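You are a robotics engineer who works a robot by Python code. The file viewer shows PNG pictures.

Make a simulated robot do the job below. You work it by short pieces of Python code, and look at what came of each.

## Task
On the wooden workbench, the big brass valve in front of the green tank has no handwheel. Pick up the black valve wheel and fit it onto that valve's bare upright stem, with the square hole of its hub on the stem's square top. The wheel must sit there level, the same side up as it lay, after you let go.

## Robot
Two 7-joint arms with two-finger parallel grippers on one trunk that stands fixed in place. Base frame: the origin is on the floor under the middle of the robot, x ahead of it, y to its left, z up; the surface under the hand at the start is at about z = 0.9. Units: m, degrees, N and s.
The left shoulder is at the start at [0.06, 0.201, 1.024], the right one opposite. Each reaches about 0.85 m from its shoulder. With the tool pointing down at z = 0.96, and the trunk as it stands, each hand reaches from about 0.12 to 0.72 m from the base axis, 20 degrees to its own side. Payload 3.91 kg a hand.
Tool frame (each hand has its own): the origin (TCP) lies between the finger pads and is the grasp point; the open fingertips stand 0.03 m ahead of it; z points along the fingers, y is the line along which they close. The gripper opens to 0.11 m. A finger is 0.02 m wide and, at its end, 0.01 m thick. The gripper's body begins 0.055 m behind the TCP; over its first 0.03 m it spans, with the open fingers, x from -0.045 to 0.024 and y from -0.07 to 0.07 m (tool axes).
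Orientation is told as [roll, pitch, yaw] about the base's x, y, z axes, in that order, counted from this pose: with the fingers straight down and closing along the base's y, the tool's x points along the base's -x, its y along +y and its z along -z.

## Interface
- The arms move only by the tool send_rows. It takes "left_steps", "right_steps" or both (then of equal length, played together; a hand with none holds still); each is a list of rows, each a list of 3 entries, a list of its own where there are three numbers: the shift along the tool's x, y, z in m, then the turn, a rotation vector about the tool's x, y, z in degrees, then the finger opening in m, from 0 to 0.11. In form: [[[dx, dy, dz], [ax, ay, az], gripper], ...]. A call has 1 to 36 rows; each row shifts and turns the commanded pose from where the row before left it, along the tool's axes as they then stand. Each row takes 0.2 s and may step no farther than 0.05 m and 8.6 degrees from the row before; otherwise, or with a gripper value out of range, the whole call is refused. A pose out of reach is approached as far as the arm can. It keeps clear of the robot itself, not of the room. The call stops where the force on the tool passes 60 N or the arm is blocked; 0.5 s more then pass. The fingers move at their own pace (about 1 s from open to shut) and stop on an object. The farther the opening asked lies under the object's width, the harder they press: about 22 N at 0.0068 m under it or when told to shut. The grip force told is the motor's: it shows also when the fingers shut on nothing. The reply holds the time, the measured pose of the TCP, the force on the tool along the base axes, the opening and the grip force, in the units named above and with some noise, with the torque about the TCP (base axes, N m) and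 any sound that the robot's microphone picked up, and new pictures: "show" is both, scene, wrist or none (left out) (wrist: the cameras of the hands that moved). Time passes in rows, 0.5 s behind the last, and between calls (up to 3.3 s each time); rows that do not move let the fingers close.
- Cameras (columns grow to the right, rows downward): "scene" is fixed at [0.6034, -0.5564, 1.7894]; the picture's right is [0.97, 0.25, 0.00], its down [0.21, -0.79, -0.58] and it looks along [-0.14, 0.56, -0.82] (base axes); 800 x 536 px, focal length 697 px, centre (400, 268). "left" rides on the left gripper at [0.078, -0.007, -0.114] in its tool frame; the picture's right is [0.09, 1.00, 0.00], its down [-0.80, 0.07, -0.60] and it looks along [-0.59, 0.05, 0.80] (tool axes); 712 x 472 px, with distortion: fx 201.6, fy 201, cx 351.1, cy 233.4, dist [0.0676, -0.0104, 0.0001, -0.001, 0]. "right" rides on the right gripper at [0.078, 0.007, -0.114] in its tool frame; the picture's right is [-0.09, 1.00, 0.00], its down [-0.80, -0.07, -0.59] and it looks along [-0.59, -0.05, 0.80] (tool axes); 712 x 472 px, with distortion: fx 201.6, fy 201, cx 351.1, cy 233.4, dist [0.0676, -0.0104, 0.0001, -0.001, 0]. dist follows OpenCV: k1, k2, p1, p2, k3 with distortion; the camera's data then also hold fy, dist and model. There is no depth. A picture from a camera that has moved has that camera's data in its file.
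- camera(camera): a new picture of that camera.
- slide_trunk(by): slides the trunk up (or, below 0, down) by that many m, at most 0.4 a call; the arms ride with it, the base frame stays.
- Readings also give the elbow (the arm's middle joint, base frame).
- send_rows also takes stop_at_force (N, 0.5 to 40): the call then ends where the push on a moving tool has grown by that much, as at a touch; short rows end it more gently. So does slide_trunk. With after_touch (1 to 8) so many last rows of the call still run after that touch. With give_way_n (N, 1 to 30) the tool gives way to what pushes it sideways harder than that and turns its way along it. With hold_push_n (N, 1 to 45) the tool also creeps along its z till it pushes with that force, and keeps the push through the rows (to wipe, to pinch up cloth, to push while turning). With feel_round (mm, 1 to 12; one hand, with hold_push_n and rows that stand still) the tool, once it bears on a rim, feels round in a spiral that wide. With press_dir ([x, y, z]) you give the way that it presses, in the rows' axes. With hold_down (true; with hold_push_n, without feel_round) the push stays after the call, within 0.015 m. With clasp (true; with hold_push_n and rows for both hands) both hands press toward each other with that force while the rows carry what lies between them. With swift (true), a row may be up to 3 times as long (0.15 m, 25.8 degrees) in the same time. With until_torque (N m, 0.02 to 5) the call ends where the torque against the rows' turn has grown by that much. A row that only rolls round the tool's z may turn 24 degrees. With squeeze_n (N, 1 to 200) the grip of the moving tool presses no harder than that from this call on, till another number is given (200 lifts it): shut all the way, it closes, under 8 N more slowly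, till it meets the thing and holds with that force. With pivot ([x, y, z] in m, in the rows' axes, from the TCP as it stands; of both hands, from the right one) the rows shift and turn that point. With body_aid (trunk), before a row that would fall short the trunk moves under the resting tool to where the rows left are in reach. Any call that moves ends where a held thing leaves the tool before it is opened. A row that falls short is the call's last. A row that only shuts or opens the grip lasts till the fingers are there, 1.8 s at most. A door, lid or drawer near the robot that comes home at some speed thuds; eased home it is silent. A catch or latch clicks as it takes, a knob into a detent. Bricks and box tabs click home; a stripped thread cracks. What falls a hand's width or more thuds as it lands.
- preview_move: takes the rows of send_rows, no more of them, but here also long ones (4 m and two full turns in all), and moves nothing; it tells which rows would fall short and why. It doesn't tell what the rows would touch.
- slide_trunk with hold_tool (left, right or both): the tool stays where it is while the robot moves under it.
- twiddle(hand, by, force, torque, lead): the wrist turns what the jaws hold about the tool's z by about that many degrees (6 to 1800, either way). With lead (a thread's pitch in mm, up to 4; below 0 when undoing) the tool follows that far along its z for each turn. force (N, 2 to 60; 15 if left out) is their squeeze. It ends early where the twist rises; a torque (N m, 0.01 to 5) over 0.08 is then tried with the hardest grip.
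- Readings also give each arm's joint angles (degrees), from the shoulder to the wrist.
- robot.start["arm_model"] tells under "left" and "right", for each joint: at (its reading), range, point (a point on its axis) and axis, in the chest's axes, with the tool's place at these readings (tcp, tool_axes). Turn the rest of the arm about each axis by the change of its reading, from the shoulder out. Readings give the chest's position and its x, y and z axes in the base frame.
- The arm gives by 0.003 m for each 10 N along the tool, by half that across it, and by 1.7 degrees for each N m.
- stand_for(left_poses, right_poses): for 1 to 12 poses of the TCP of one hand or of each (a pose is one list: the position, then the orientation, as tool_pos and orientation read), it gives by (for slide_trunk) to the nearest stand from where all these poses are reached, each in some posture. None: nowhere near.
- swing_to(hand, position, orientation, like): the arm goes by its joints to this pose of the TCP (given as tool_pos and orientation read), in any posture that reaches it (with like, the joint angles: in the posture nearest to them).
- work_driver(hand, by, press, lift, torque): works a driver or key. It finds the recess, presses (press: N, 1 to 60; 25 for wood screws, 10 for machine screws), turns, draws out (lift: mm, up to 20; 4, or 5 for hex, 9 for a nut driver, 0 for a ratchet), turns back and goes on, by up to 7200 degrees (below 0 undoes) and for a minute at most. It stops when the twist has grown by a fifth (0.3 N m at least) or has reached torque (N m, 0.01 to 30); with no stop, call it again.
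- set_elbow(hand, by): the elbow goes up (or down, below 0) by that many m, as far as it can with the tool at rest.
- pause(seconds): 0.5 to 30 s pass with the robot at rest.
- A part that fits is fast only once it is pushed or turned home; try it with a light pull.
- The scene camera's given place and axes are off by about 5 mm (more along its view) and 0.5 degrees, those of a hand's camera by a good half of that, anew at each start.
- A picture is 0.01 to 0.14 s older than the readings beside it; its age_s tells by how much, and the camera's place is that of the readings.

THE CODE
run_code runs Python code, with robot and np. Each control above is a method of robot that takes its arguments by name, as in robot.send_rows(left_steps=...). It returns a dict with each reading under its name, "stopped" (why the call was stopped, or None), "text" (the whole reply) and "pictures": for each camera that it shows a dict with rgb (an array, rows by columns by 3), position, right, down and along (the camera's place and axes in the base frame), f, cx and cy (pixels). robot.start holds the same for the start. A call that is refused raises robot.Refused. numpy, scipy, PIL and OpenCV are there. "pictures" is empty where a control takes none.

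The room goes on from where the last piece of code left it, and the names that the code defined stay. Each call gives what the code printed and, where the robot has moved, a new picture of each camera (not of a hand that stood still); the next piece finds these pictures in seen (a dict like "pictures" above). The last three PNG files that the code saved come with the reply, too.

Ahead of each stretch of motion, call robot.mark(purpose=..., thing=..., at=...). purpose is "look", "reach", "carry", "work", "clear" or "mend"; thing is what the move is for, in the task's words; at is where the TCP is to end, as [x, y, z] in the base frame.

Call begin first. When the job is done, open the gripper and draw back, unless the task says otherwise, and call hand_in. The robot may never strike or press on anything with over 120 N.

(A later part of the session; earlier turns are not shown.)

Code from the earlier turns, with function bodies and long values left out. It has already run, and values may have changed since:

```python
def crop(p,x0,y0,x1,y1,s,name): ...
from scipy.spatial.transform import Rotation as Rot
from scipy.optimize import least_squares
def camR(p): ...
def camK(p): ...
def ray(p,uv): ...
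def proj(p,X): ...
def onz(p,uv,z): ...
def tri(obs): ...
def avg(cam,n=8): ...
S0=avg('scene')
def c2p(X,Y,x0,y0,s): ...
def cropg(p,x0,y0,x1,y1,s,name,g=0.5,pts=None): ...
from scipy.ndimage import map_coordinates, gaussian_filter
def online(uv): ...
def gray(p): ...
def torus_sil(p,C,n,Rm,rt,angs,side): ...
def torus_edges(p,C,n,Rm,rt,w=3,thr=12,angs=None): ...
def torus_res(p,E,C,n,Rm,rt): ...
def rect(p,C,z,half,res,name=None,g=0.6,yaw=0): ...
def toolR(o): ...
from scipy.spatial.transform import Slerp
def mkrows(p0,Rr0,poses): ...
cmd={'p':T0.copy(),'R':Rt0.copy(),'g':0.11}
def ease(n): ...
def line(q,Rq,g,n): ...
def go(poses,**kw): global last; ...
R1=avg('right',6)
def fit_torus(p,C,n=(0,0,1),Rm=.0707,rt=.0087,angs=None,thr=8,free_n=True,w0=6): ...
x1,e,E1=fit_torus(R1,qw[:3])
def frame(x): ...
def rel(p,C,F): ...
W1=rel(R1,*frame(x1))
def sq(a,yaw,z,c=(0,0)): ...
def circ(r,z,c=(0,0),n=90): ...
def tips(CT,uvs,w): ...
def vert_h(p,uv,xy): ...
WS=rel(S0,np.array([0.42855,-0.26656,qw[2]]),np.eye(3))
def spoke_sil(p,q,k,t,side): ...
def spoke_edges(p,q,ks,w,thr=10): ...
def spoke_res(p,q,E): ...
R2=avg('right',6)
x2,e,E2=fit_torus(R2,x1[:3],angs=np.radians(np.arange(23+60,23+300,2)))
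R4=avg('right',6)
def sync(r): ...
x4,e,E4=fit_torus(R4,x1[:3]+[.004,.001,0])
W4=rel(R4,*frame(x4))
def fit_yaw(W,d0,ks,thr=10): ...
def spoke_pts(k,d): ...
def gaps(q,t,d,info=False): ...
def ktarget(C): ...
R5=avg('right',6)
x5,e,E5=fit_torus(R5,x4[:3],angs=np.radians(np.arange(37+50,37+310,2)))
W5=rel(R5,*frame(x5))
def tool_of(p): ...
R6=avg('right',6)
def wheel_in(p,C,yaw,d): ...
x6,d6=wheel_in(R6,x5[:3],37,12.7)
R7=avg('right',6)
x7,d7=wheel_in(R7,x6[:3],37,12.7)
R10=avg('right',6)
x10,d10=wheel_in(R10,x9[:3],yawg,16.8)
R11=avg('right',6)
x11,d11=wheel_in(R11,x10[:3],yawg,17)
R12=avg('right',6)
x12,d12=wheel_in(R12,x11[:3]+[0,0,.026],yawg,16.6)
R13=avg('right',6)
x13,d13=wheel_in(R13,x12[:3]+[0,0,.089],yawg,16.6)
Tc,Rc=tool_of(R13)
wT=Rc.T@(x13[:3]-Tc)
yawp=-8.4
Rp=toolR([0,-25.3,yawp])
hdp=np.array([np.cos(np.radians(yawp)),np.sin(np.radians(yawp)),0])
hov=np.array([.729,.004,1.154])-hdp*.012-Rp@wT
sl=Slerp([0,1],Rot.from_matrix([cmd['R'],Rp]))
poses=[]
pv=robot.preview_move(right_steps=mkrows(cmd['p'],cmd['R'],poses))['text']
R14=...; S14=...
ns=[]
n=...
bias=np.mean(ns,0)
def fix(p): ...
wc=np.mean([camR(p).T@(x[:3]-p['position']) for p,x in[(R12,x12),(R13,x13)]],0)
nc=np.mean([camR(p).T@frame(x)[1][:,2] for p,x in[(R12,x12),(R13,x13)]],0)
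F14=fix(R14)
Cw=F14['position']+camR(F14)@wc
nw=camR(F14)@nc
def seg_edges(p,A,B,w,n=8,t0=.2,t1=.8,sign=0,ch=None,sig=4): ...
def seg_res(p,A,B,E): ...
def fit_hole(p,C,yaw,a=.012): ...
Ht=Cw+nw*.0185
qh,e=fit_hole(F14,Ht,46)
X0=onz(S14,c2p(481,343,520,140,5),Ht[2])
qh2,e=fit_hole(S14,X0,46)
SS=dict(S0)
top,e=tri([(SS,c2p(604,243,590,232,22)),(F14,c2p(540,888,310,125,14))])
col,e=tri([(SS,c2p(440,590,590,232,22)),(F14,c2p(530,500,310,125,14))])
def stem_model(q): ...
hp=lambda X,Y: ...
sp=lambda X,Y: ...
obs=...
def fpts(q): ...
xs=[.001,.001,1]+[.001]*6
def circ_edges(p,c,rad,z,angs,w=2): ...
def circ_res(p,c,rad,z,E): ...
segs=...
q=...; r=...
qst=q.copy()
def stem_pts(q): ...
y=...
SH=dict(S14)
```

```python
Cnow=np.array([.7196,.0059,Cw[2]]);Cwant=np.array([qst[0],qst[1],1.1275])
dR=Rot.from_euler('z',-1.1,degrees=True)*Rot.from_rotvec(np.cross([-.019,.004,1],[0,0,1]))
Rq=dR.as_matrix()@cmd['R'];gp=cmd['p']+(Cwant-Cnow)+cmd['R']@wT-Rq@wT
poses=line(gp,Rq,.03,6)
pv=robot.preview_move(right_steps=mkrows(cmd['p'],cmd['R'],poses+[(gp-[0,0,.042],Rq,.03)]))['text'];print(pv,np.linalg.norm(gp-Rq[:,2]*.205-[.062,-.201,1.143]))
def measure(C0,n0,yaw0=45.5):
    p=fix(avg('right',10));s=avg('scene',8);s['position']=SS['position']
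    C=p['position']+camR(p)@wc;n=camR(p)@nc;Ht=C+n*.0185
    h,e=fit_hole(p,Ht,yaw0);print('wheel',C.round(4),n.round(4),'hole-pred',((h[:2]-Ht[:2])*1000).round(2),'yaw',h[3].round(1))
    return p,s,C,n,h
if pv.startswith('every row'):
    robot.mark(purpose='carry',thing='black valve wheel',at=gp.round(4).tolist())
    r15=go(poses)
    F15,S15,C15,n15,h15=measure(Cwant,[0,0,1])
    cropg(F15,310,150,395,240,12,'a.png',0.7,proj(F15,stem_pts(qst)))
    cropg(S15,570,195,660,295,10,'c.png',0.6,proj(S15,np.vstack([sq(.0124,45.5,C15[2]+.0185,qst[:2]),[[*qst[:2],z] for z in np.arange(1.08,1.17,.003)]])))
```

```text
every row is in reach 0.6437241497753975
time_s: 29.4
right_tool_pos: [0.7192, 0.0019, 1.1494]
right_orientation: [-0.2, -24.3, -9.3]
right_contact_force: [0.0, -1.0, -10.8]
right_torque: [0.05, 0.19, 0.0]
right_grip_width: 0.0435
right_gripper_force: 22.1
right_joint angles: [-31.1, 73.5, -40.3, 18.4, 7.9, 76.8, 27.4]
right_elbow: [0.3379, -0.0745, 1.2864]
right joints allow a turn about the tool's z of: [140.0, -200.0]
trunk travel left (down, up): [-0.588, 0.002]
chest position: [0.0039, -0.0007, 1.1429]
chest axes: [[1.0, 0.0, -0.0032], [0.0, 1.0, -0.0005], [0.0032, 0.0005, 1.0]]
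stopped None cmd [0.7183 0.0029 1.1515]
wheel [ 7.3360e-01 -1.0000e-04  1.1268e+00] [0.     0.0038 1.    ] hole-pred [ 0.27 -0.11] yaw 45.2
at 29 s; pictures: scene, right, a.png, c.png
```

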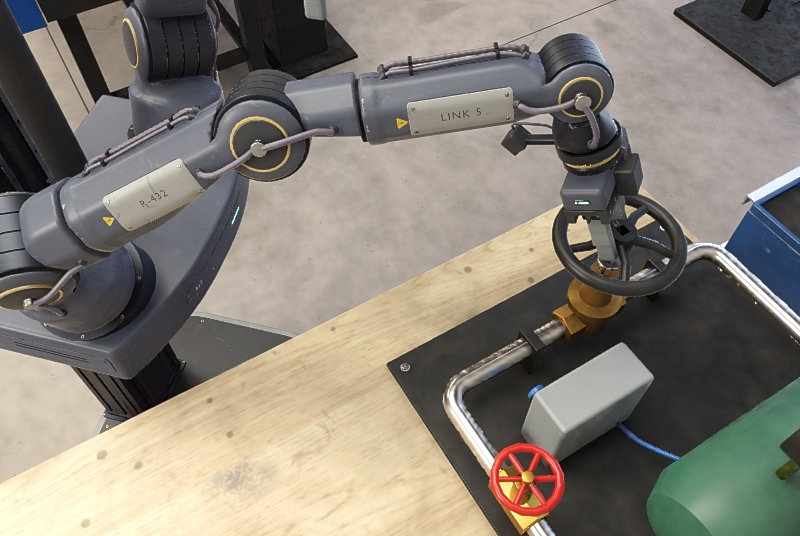

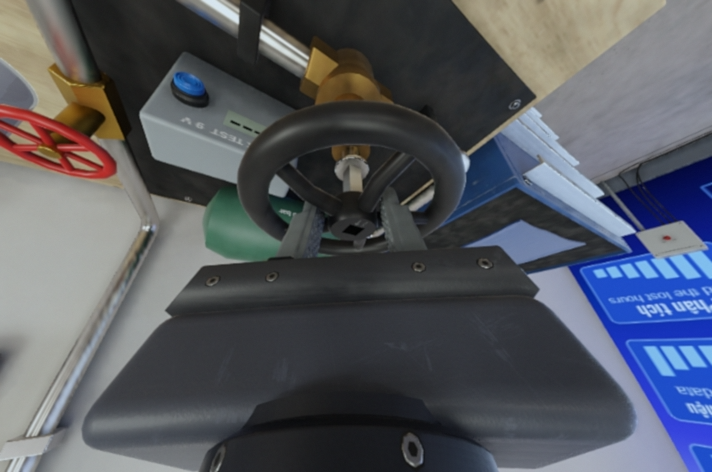

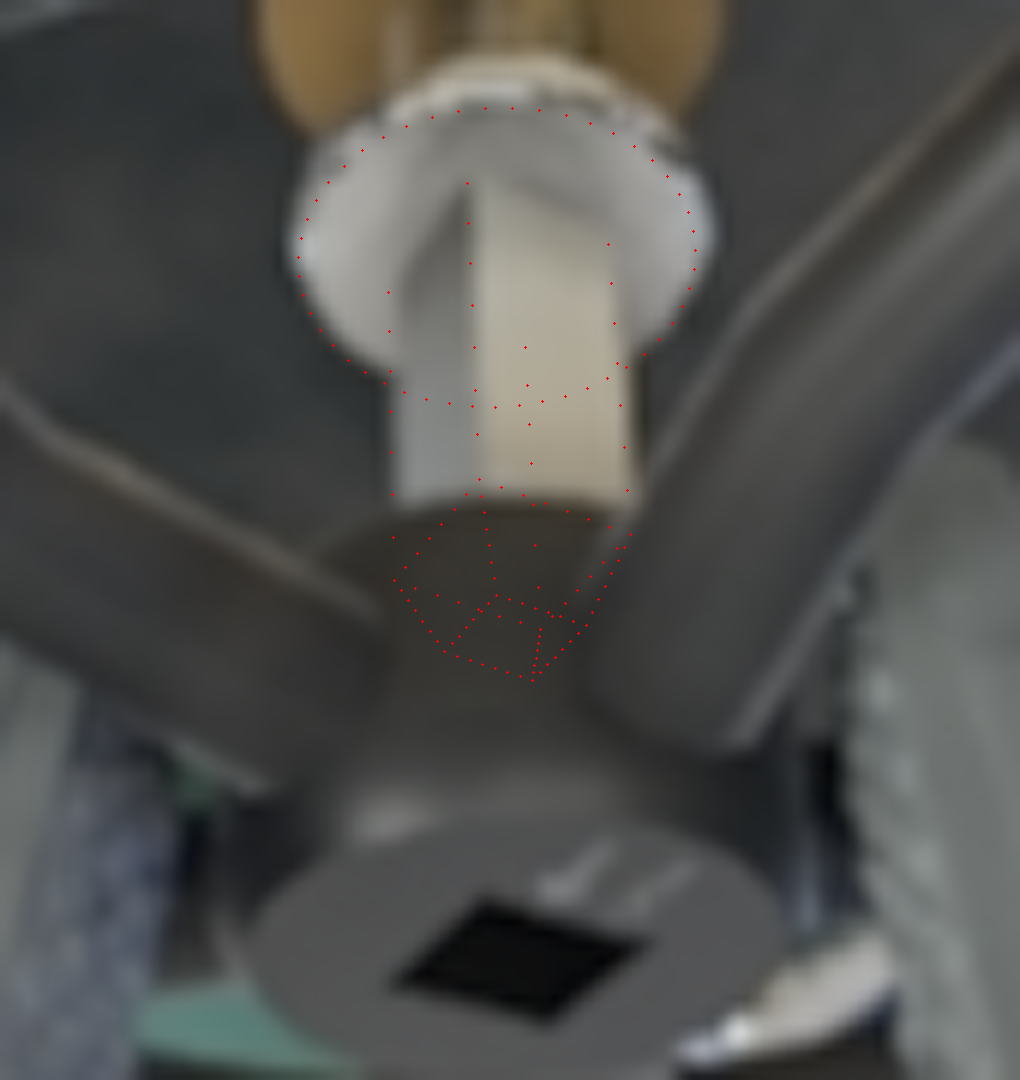

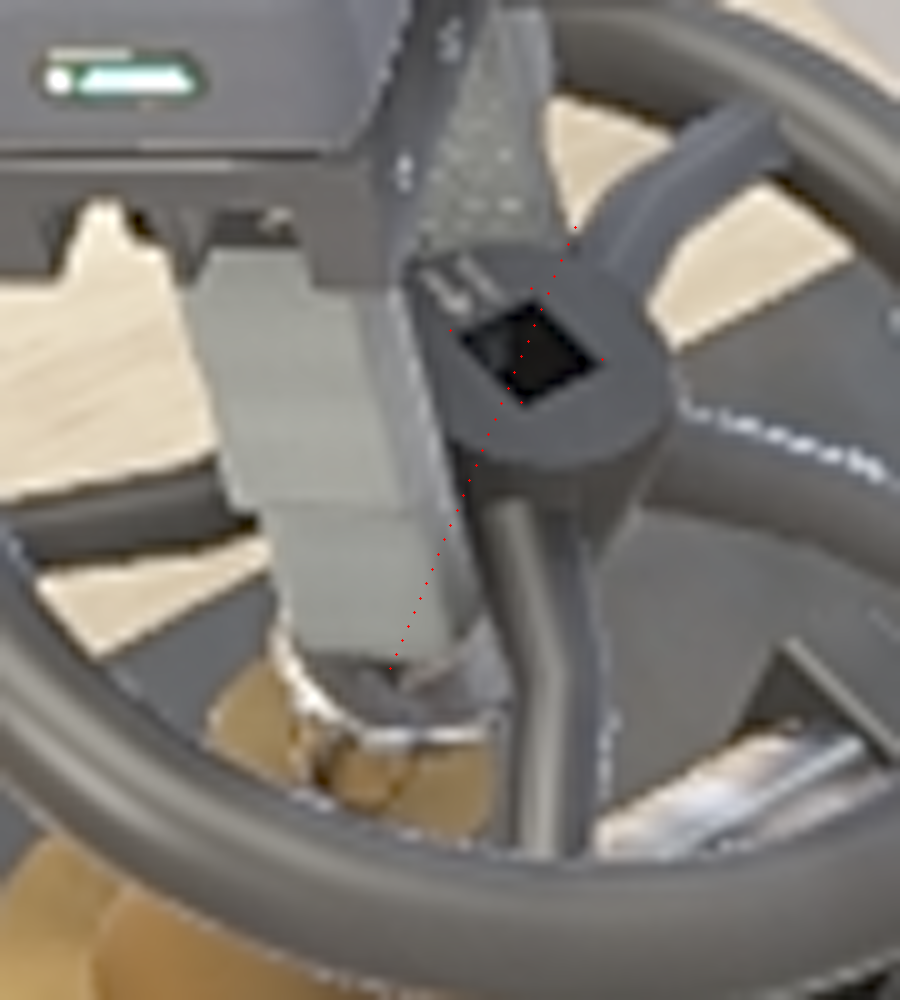

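```python
p0=cmd['p'].copy();Rq=cmd['R']
dz=np.cumsum([1,1.5,2,2,2,2,2,2.5,3,3.5,3.5,3.5,3,3,2.5,2,1.5,1])*.001
poses=[(p0+np.array([-.0005,.0011,0])*min(1,(i+1)/2)-[0,0,d],Rq,.03) for i,d in enumerate(dz)]
robot.mark(purpose='carry',thing='black valve wheel',at=poses[-1][0].round(4).tolist())
r16=go(poses,stop_at_force=10)
F16,S16,C16,n16,h16=measure(Cwant,[0,0,1])
cropg(F16,300,160,405,260,10,'a.png',0.7)
cropg(S16,565,210,660,310,10,'c.png',0.6)
```

```text
time_s: 33.8
right_tool_pos: [0.7189, 0.0039, 1.1137]
right_orientation: [-0.2, -24.2, -9.4]
right_contact_force: [0.0, -0.3, -7.4]
right_torque: [0.02, 0.16, 0.0]
right_grip_width: 0.0435
right_gripper_force: 21.6
right_joint angles: [-32.5, 73.4, -39.9, 26.6, 7.6, 69.7, 27.6]
right_elbow: [0.3311, -0.0711, 1.293]
right joints allow a turn about the tool's z of: [150.0, -210.0]
trunk travel left (down, up): [-0.588, 0.002]
chest position: [0.0035, -0.0007, 1.1429]
chest axes: [[1.0, 0.0, -0.0029], [0.0, 1.0, -0.0005], [0.0029, 0.0005, 1.0]]
stopped in row 18 (right hand): the force on the tool changed by as much as was asked; the commanded pose now lies on the row's line, as far along as the tool got
stopped stopped in row 18 (right hand): the force on the tool changed by as much as was asked; the commanded pose now lies on the row's line, as far along as the tool got cmd [0.7178 0.004  1.11  ]
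wheel [7.3300e-01 2.0000e-04 1.0901e+00] [0.0035 0.0016 1.    ] hole-pred [-0.34  2.42] yaw 20.9
at 34 s; pictures: scene, right, a.png, c.png
```

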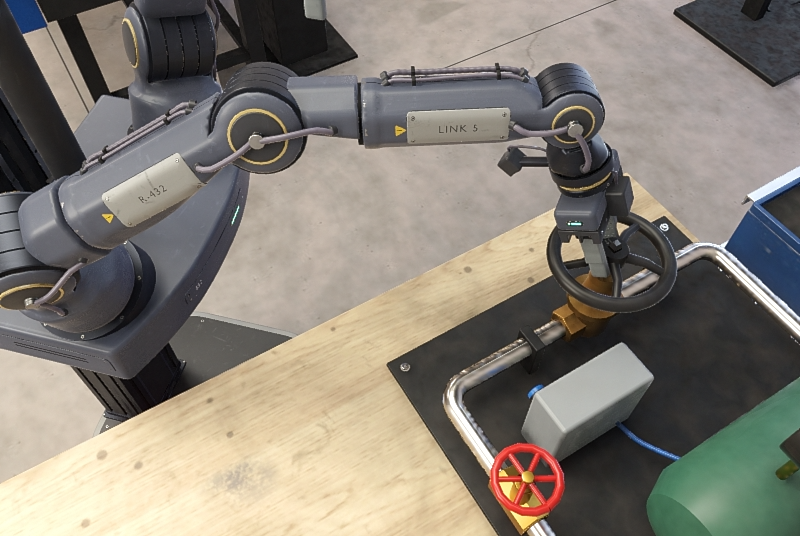

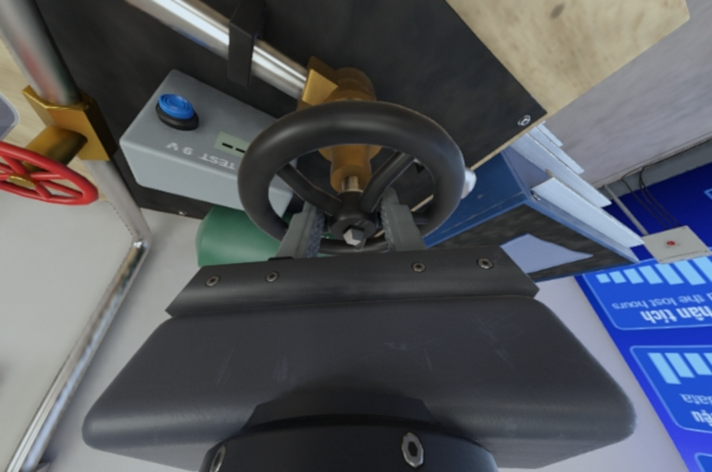

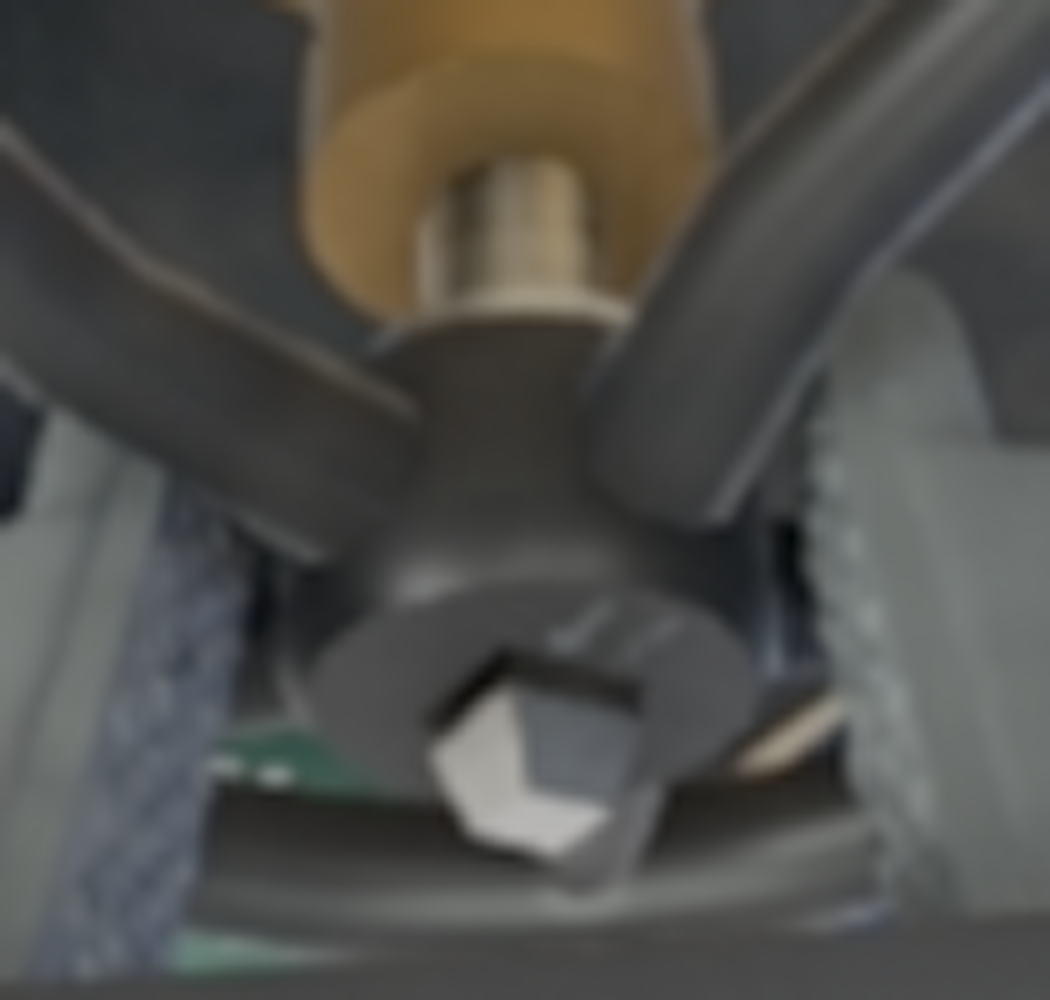

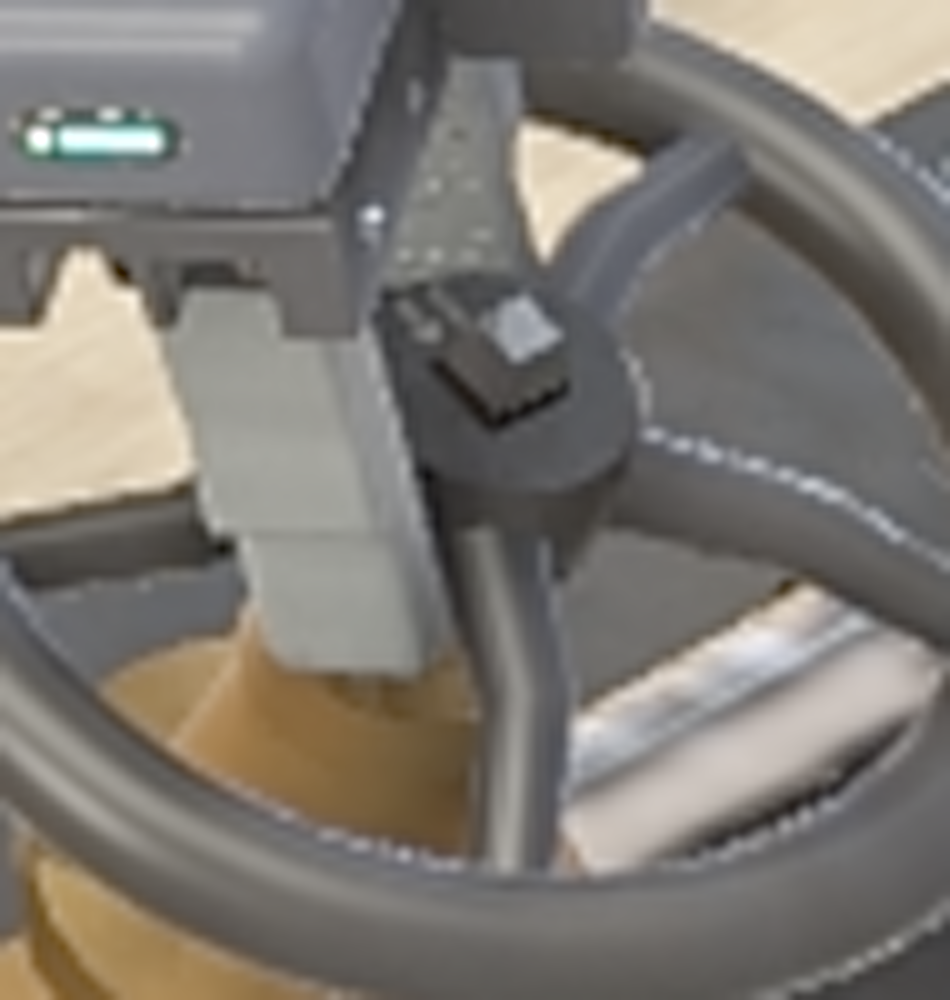

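```python
cmd['p']=np.array([.7178,.004,1.1148])
gp=cmd['p']-[0,0,.0045]
robot.mark(purpose='work',thing='black valve wheel',at=[.7189,.0039,1.113])
r17=go(line(gp,cmd['R'],.03,3))
F17=fix(avg('right',6));S17=avg('scene',6)
cropg(F17,300,160,405,260,10,'a.png',0.7)
cropg(S17,565,210,660,310,10,'c.png',0.6)
```

```text
time_s: 34.4
right_tool_pos: [0.7187, 0.0039, 1.1136]
right_orientation: [0.0, -24.3, -9.3]
right_contact_force: [0.3, -0.7, -1.9]
right_torque: [0.06, 0.15, -0.04]
right_grip_width: 0.0435
right_gripper_force: 22.3
right_joint angles: [-32.7, 73.2, -39.9, 27.1, 7.5, 69.1, 27.7]
right_elbow: [0.3308, -0.0704, 1.2961]
right joints allow a turn about the tool's z of: [150.0, -210.0]
trunk travel left (down, up): [-0.588, 0.002]
chest position: [0.0038, 0.0012, 1.1435]
chest axes: [[1.0, 0.0, -0.0025], [0.0, 1.0, -0.0004], [0.0025, 0.0004, 1.0]]
stopped None cmd [0.7178 0.004  1.1103]
at 34 s; pictures: scene, a.png, c.png
```

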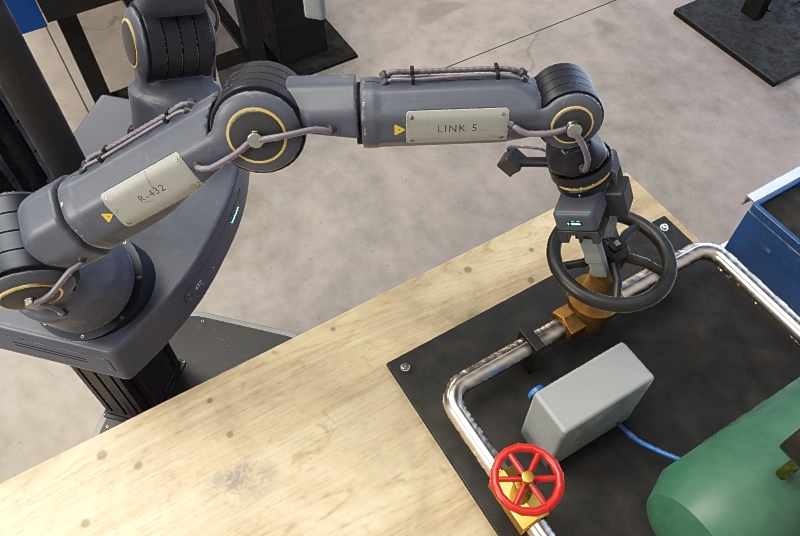

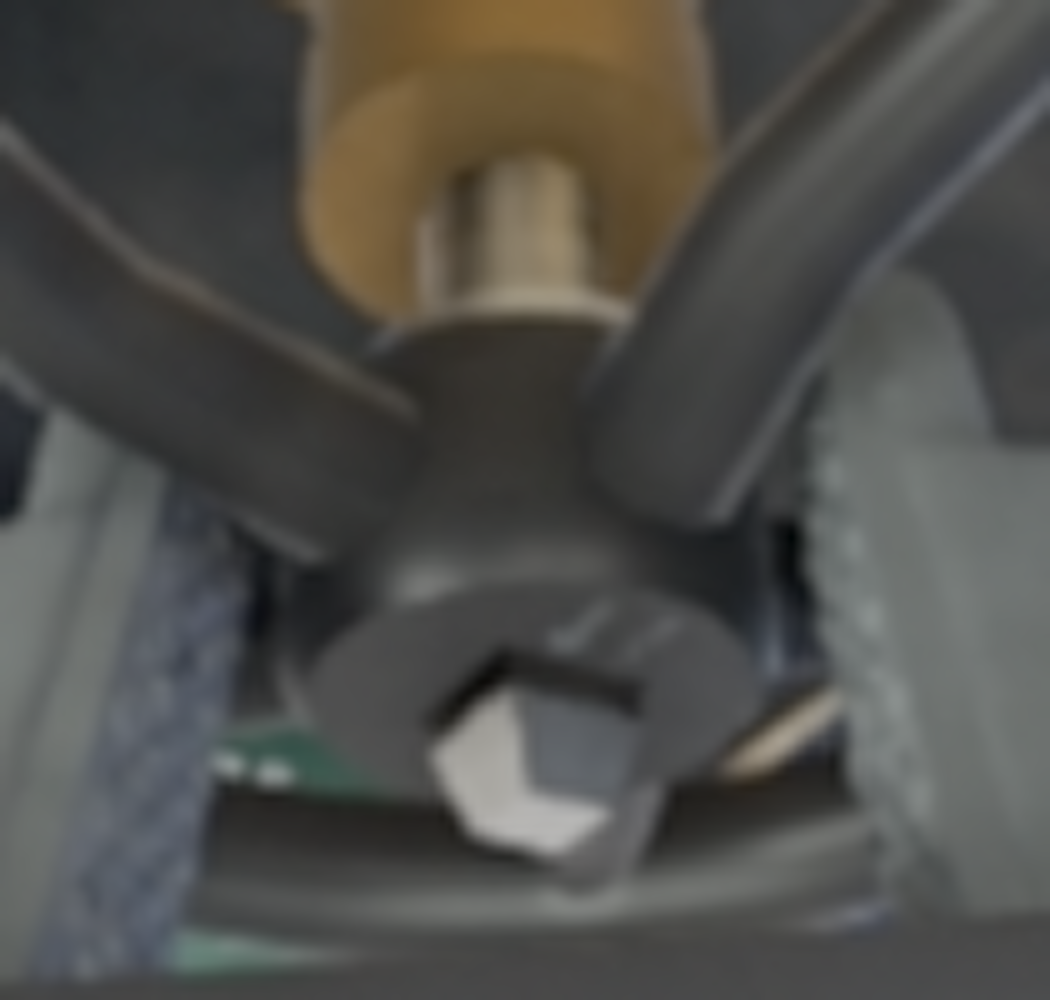

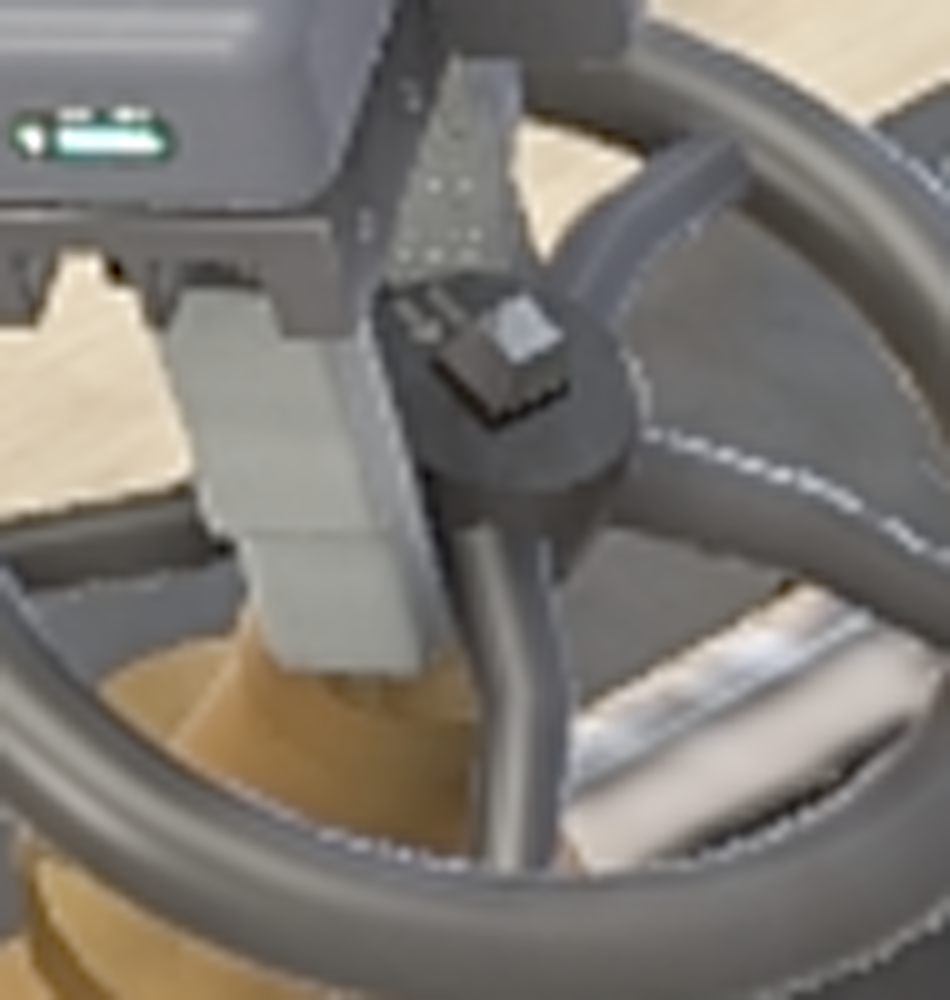

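```python
Rq=cmd['R'];p0=cmd['p'].copy();hq=np.r_[Rq[:2,2],0];hq/=np.linalg.norm(hq)
p1=p0-Rq[:,2]*.10;p2=p0-hq*.15+[0,0,.115]
poses=[(p0,Rq,.068)]+[((1-s)**2*p0+2*s*(1-s)*p1+s*s*p2,Rq,.068) for s in ease(10)]
pv=robot.preview_move(right_steps=mkrows(cmd['p'],cmd['R'],poses))['text'];print(pv)
for p,_,_ in poses[:6]: print(round((p-p0)@hq,4),round((p-p0)[2],4))
if pv.startswith('every row'):
    robot.mark(purpose='clear',thing='black valve wheel',at=p2.round(4).tolist())
    r18=go(poses)
    F18=fix(avg('right',6));S18=avg('scene',8);S18['position']=SS['position']
    cropg(S18,530,195,700,345,6,'c.png',0.6)
    cropg(F18,260,160,440,280,7,'a.png',0.6)
    print(fit_torus(S18,np.array([.7339,.0006,1.090]),angs=np.radians(np.r_[np.arange(50,210,2)]),w0=3)[:2])
    cropg(S18,592,228,636,276,20,'b.png',0.55,proj(S18,np.vstack([circ(.017,qst[5]+.022,qst[:2],50),sq(.0124,45.5,qst[5]+.022,qst[:2])])))
```

```text
every row is in reach
0.0 0.0
-0.002 0.0044
-0.0084 0.0168
-0.0198 0.0347
-0.0364 0.055
-0.058 0.0744
time_s: 39.0
right_tool_pos: [0.5689, 0.0279, 1.2218]
right_orientation: [-0.4, -24.2, -9.5]
right_contact_force: [-0.2, -1.6, -0.9]
right_torque: [-0.02, 0.0, 0.02]
right_grip_width: 0.0681
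right_gripper_force: 0.0
right_joint angles: [-42.3, 43.4, -10.1, 61.7, -27.8, 70.4, 49.0]
right_elbow: [0.2306, -0.137, 1.4273]
right joints allow a turn about the tool's z of: [0.0, -230.0]
trunk travel left (down, up): [-0.588, 0.002]
chest position: [0.002, -0.0001, 1.1427]
chest axes: [[1.0, 0.0, -0.0018], [0.0, 1.0, -0.0003], [0.0018, 0.0003, 1.0]]
stopped None cmd [0.5698 0.0284 1.2253]
(array([ 7.33155722e-01, -3.24764147e-03,  1.09406330e+00,  8.24258711e-03,
        2.96770304e-04,  8.63476373e-03]), np.float64(0.10109729888172463))
at 39 s; pictures: scene, right, c.png, a.png, b.png
```

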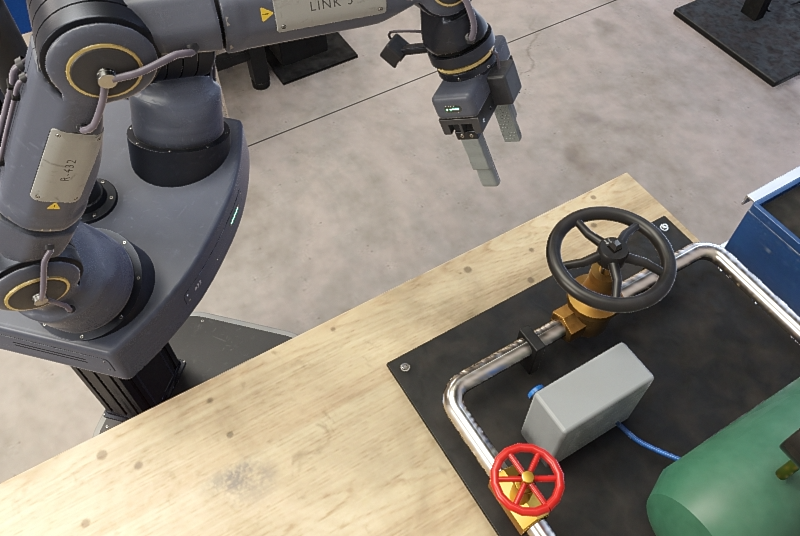

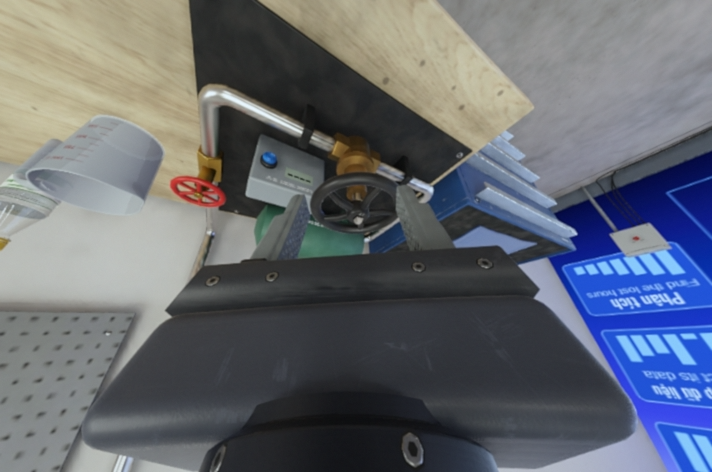

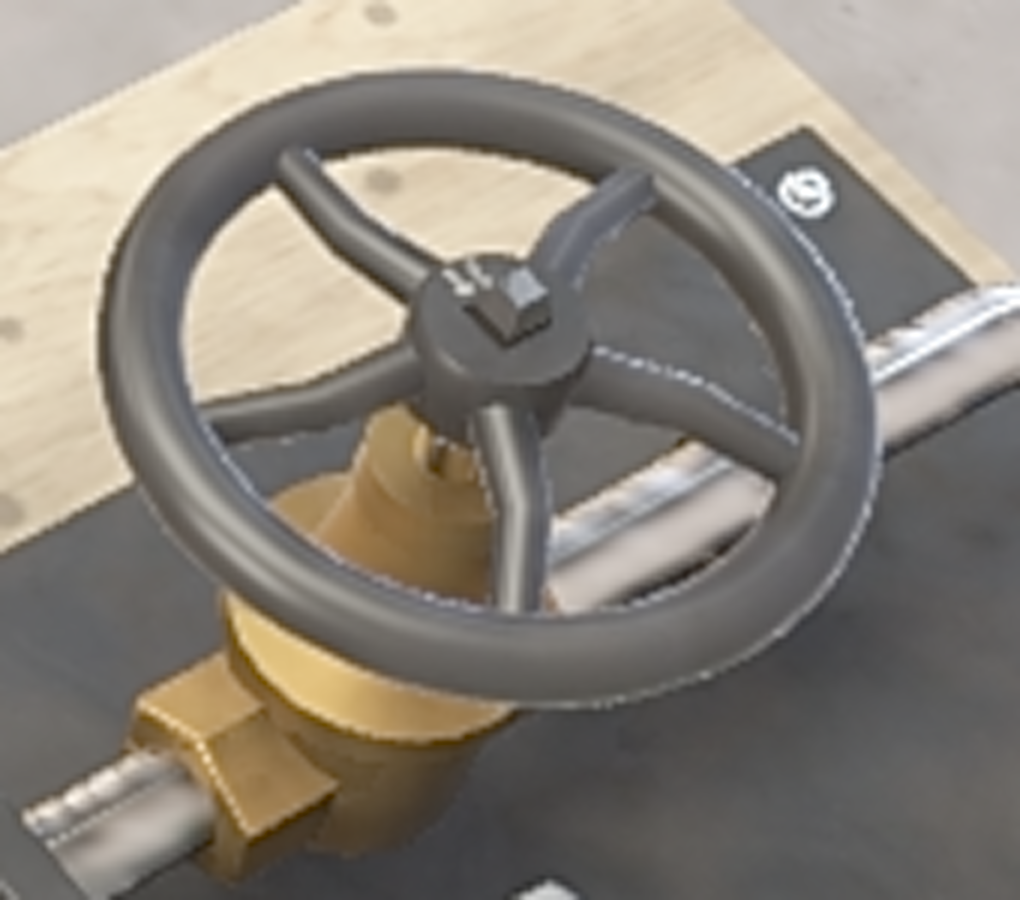

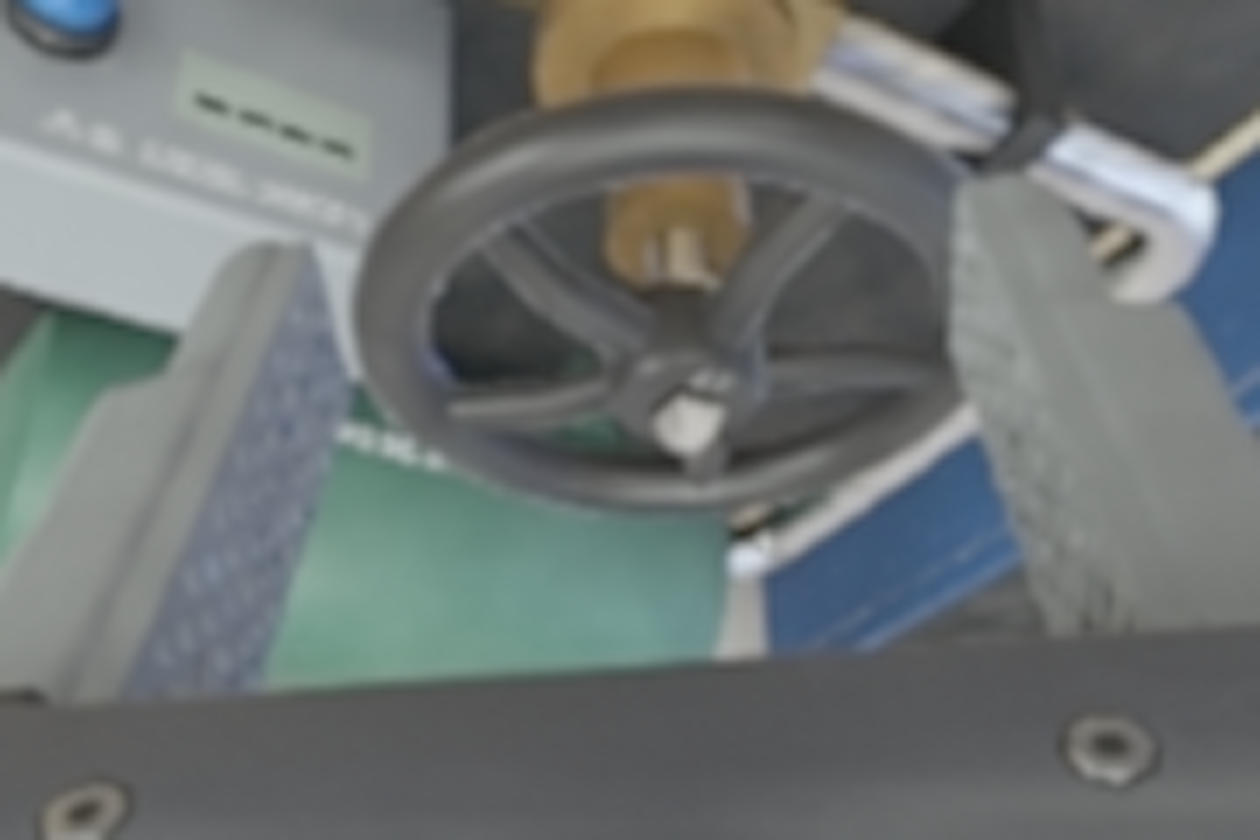

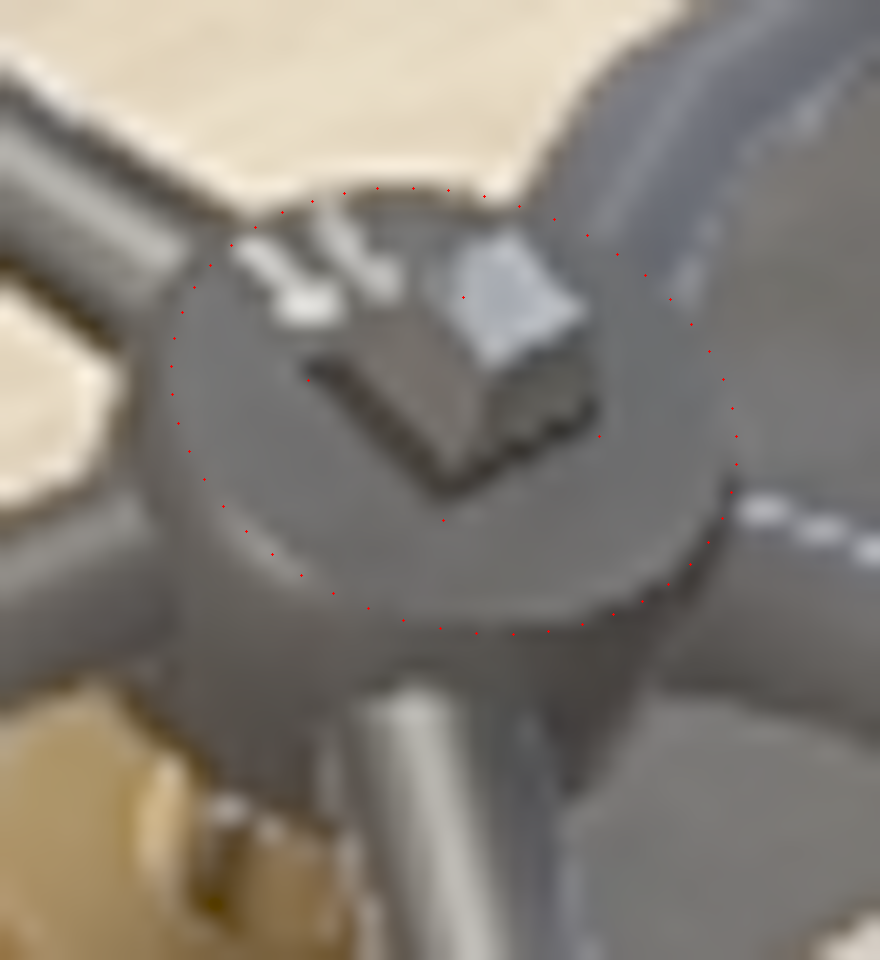

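Request:
hand_in()

```text
Handed in.
```

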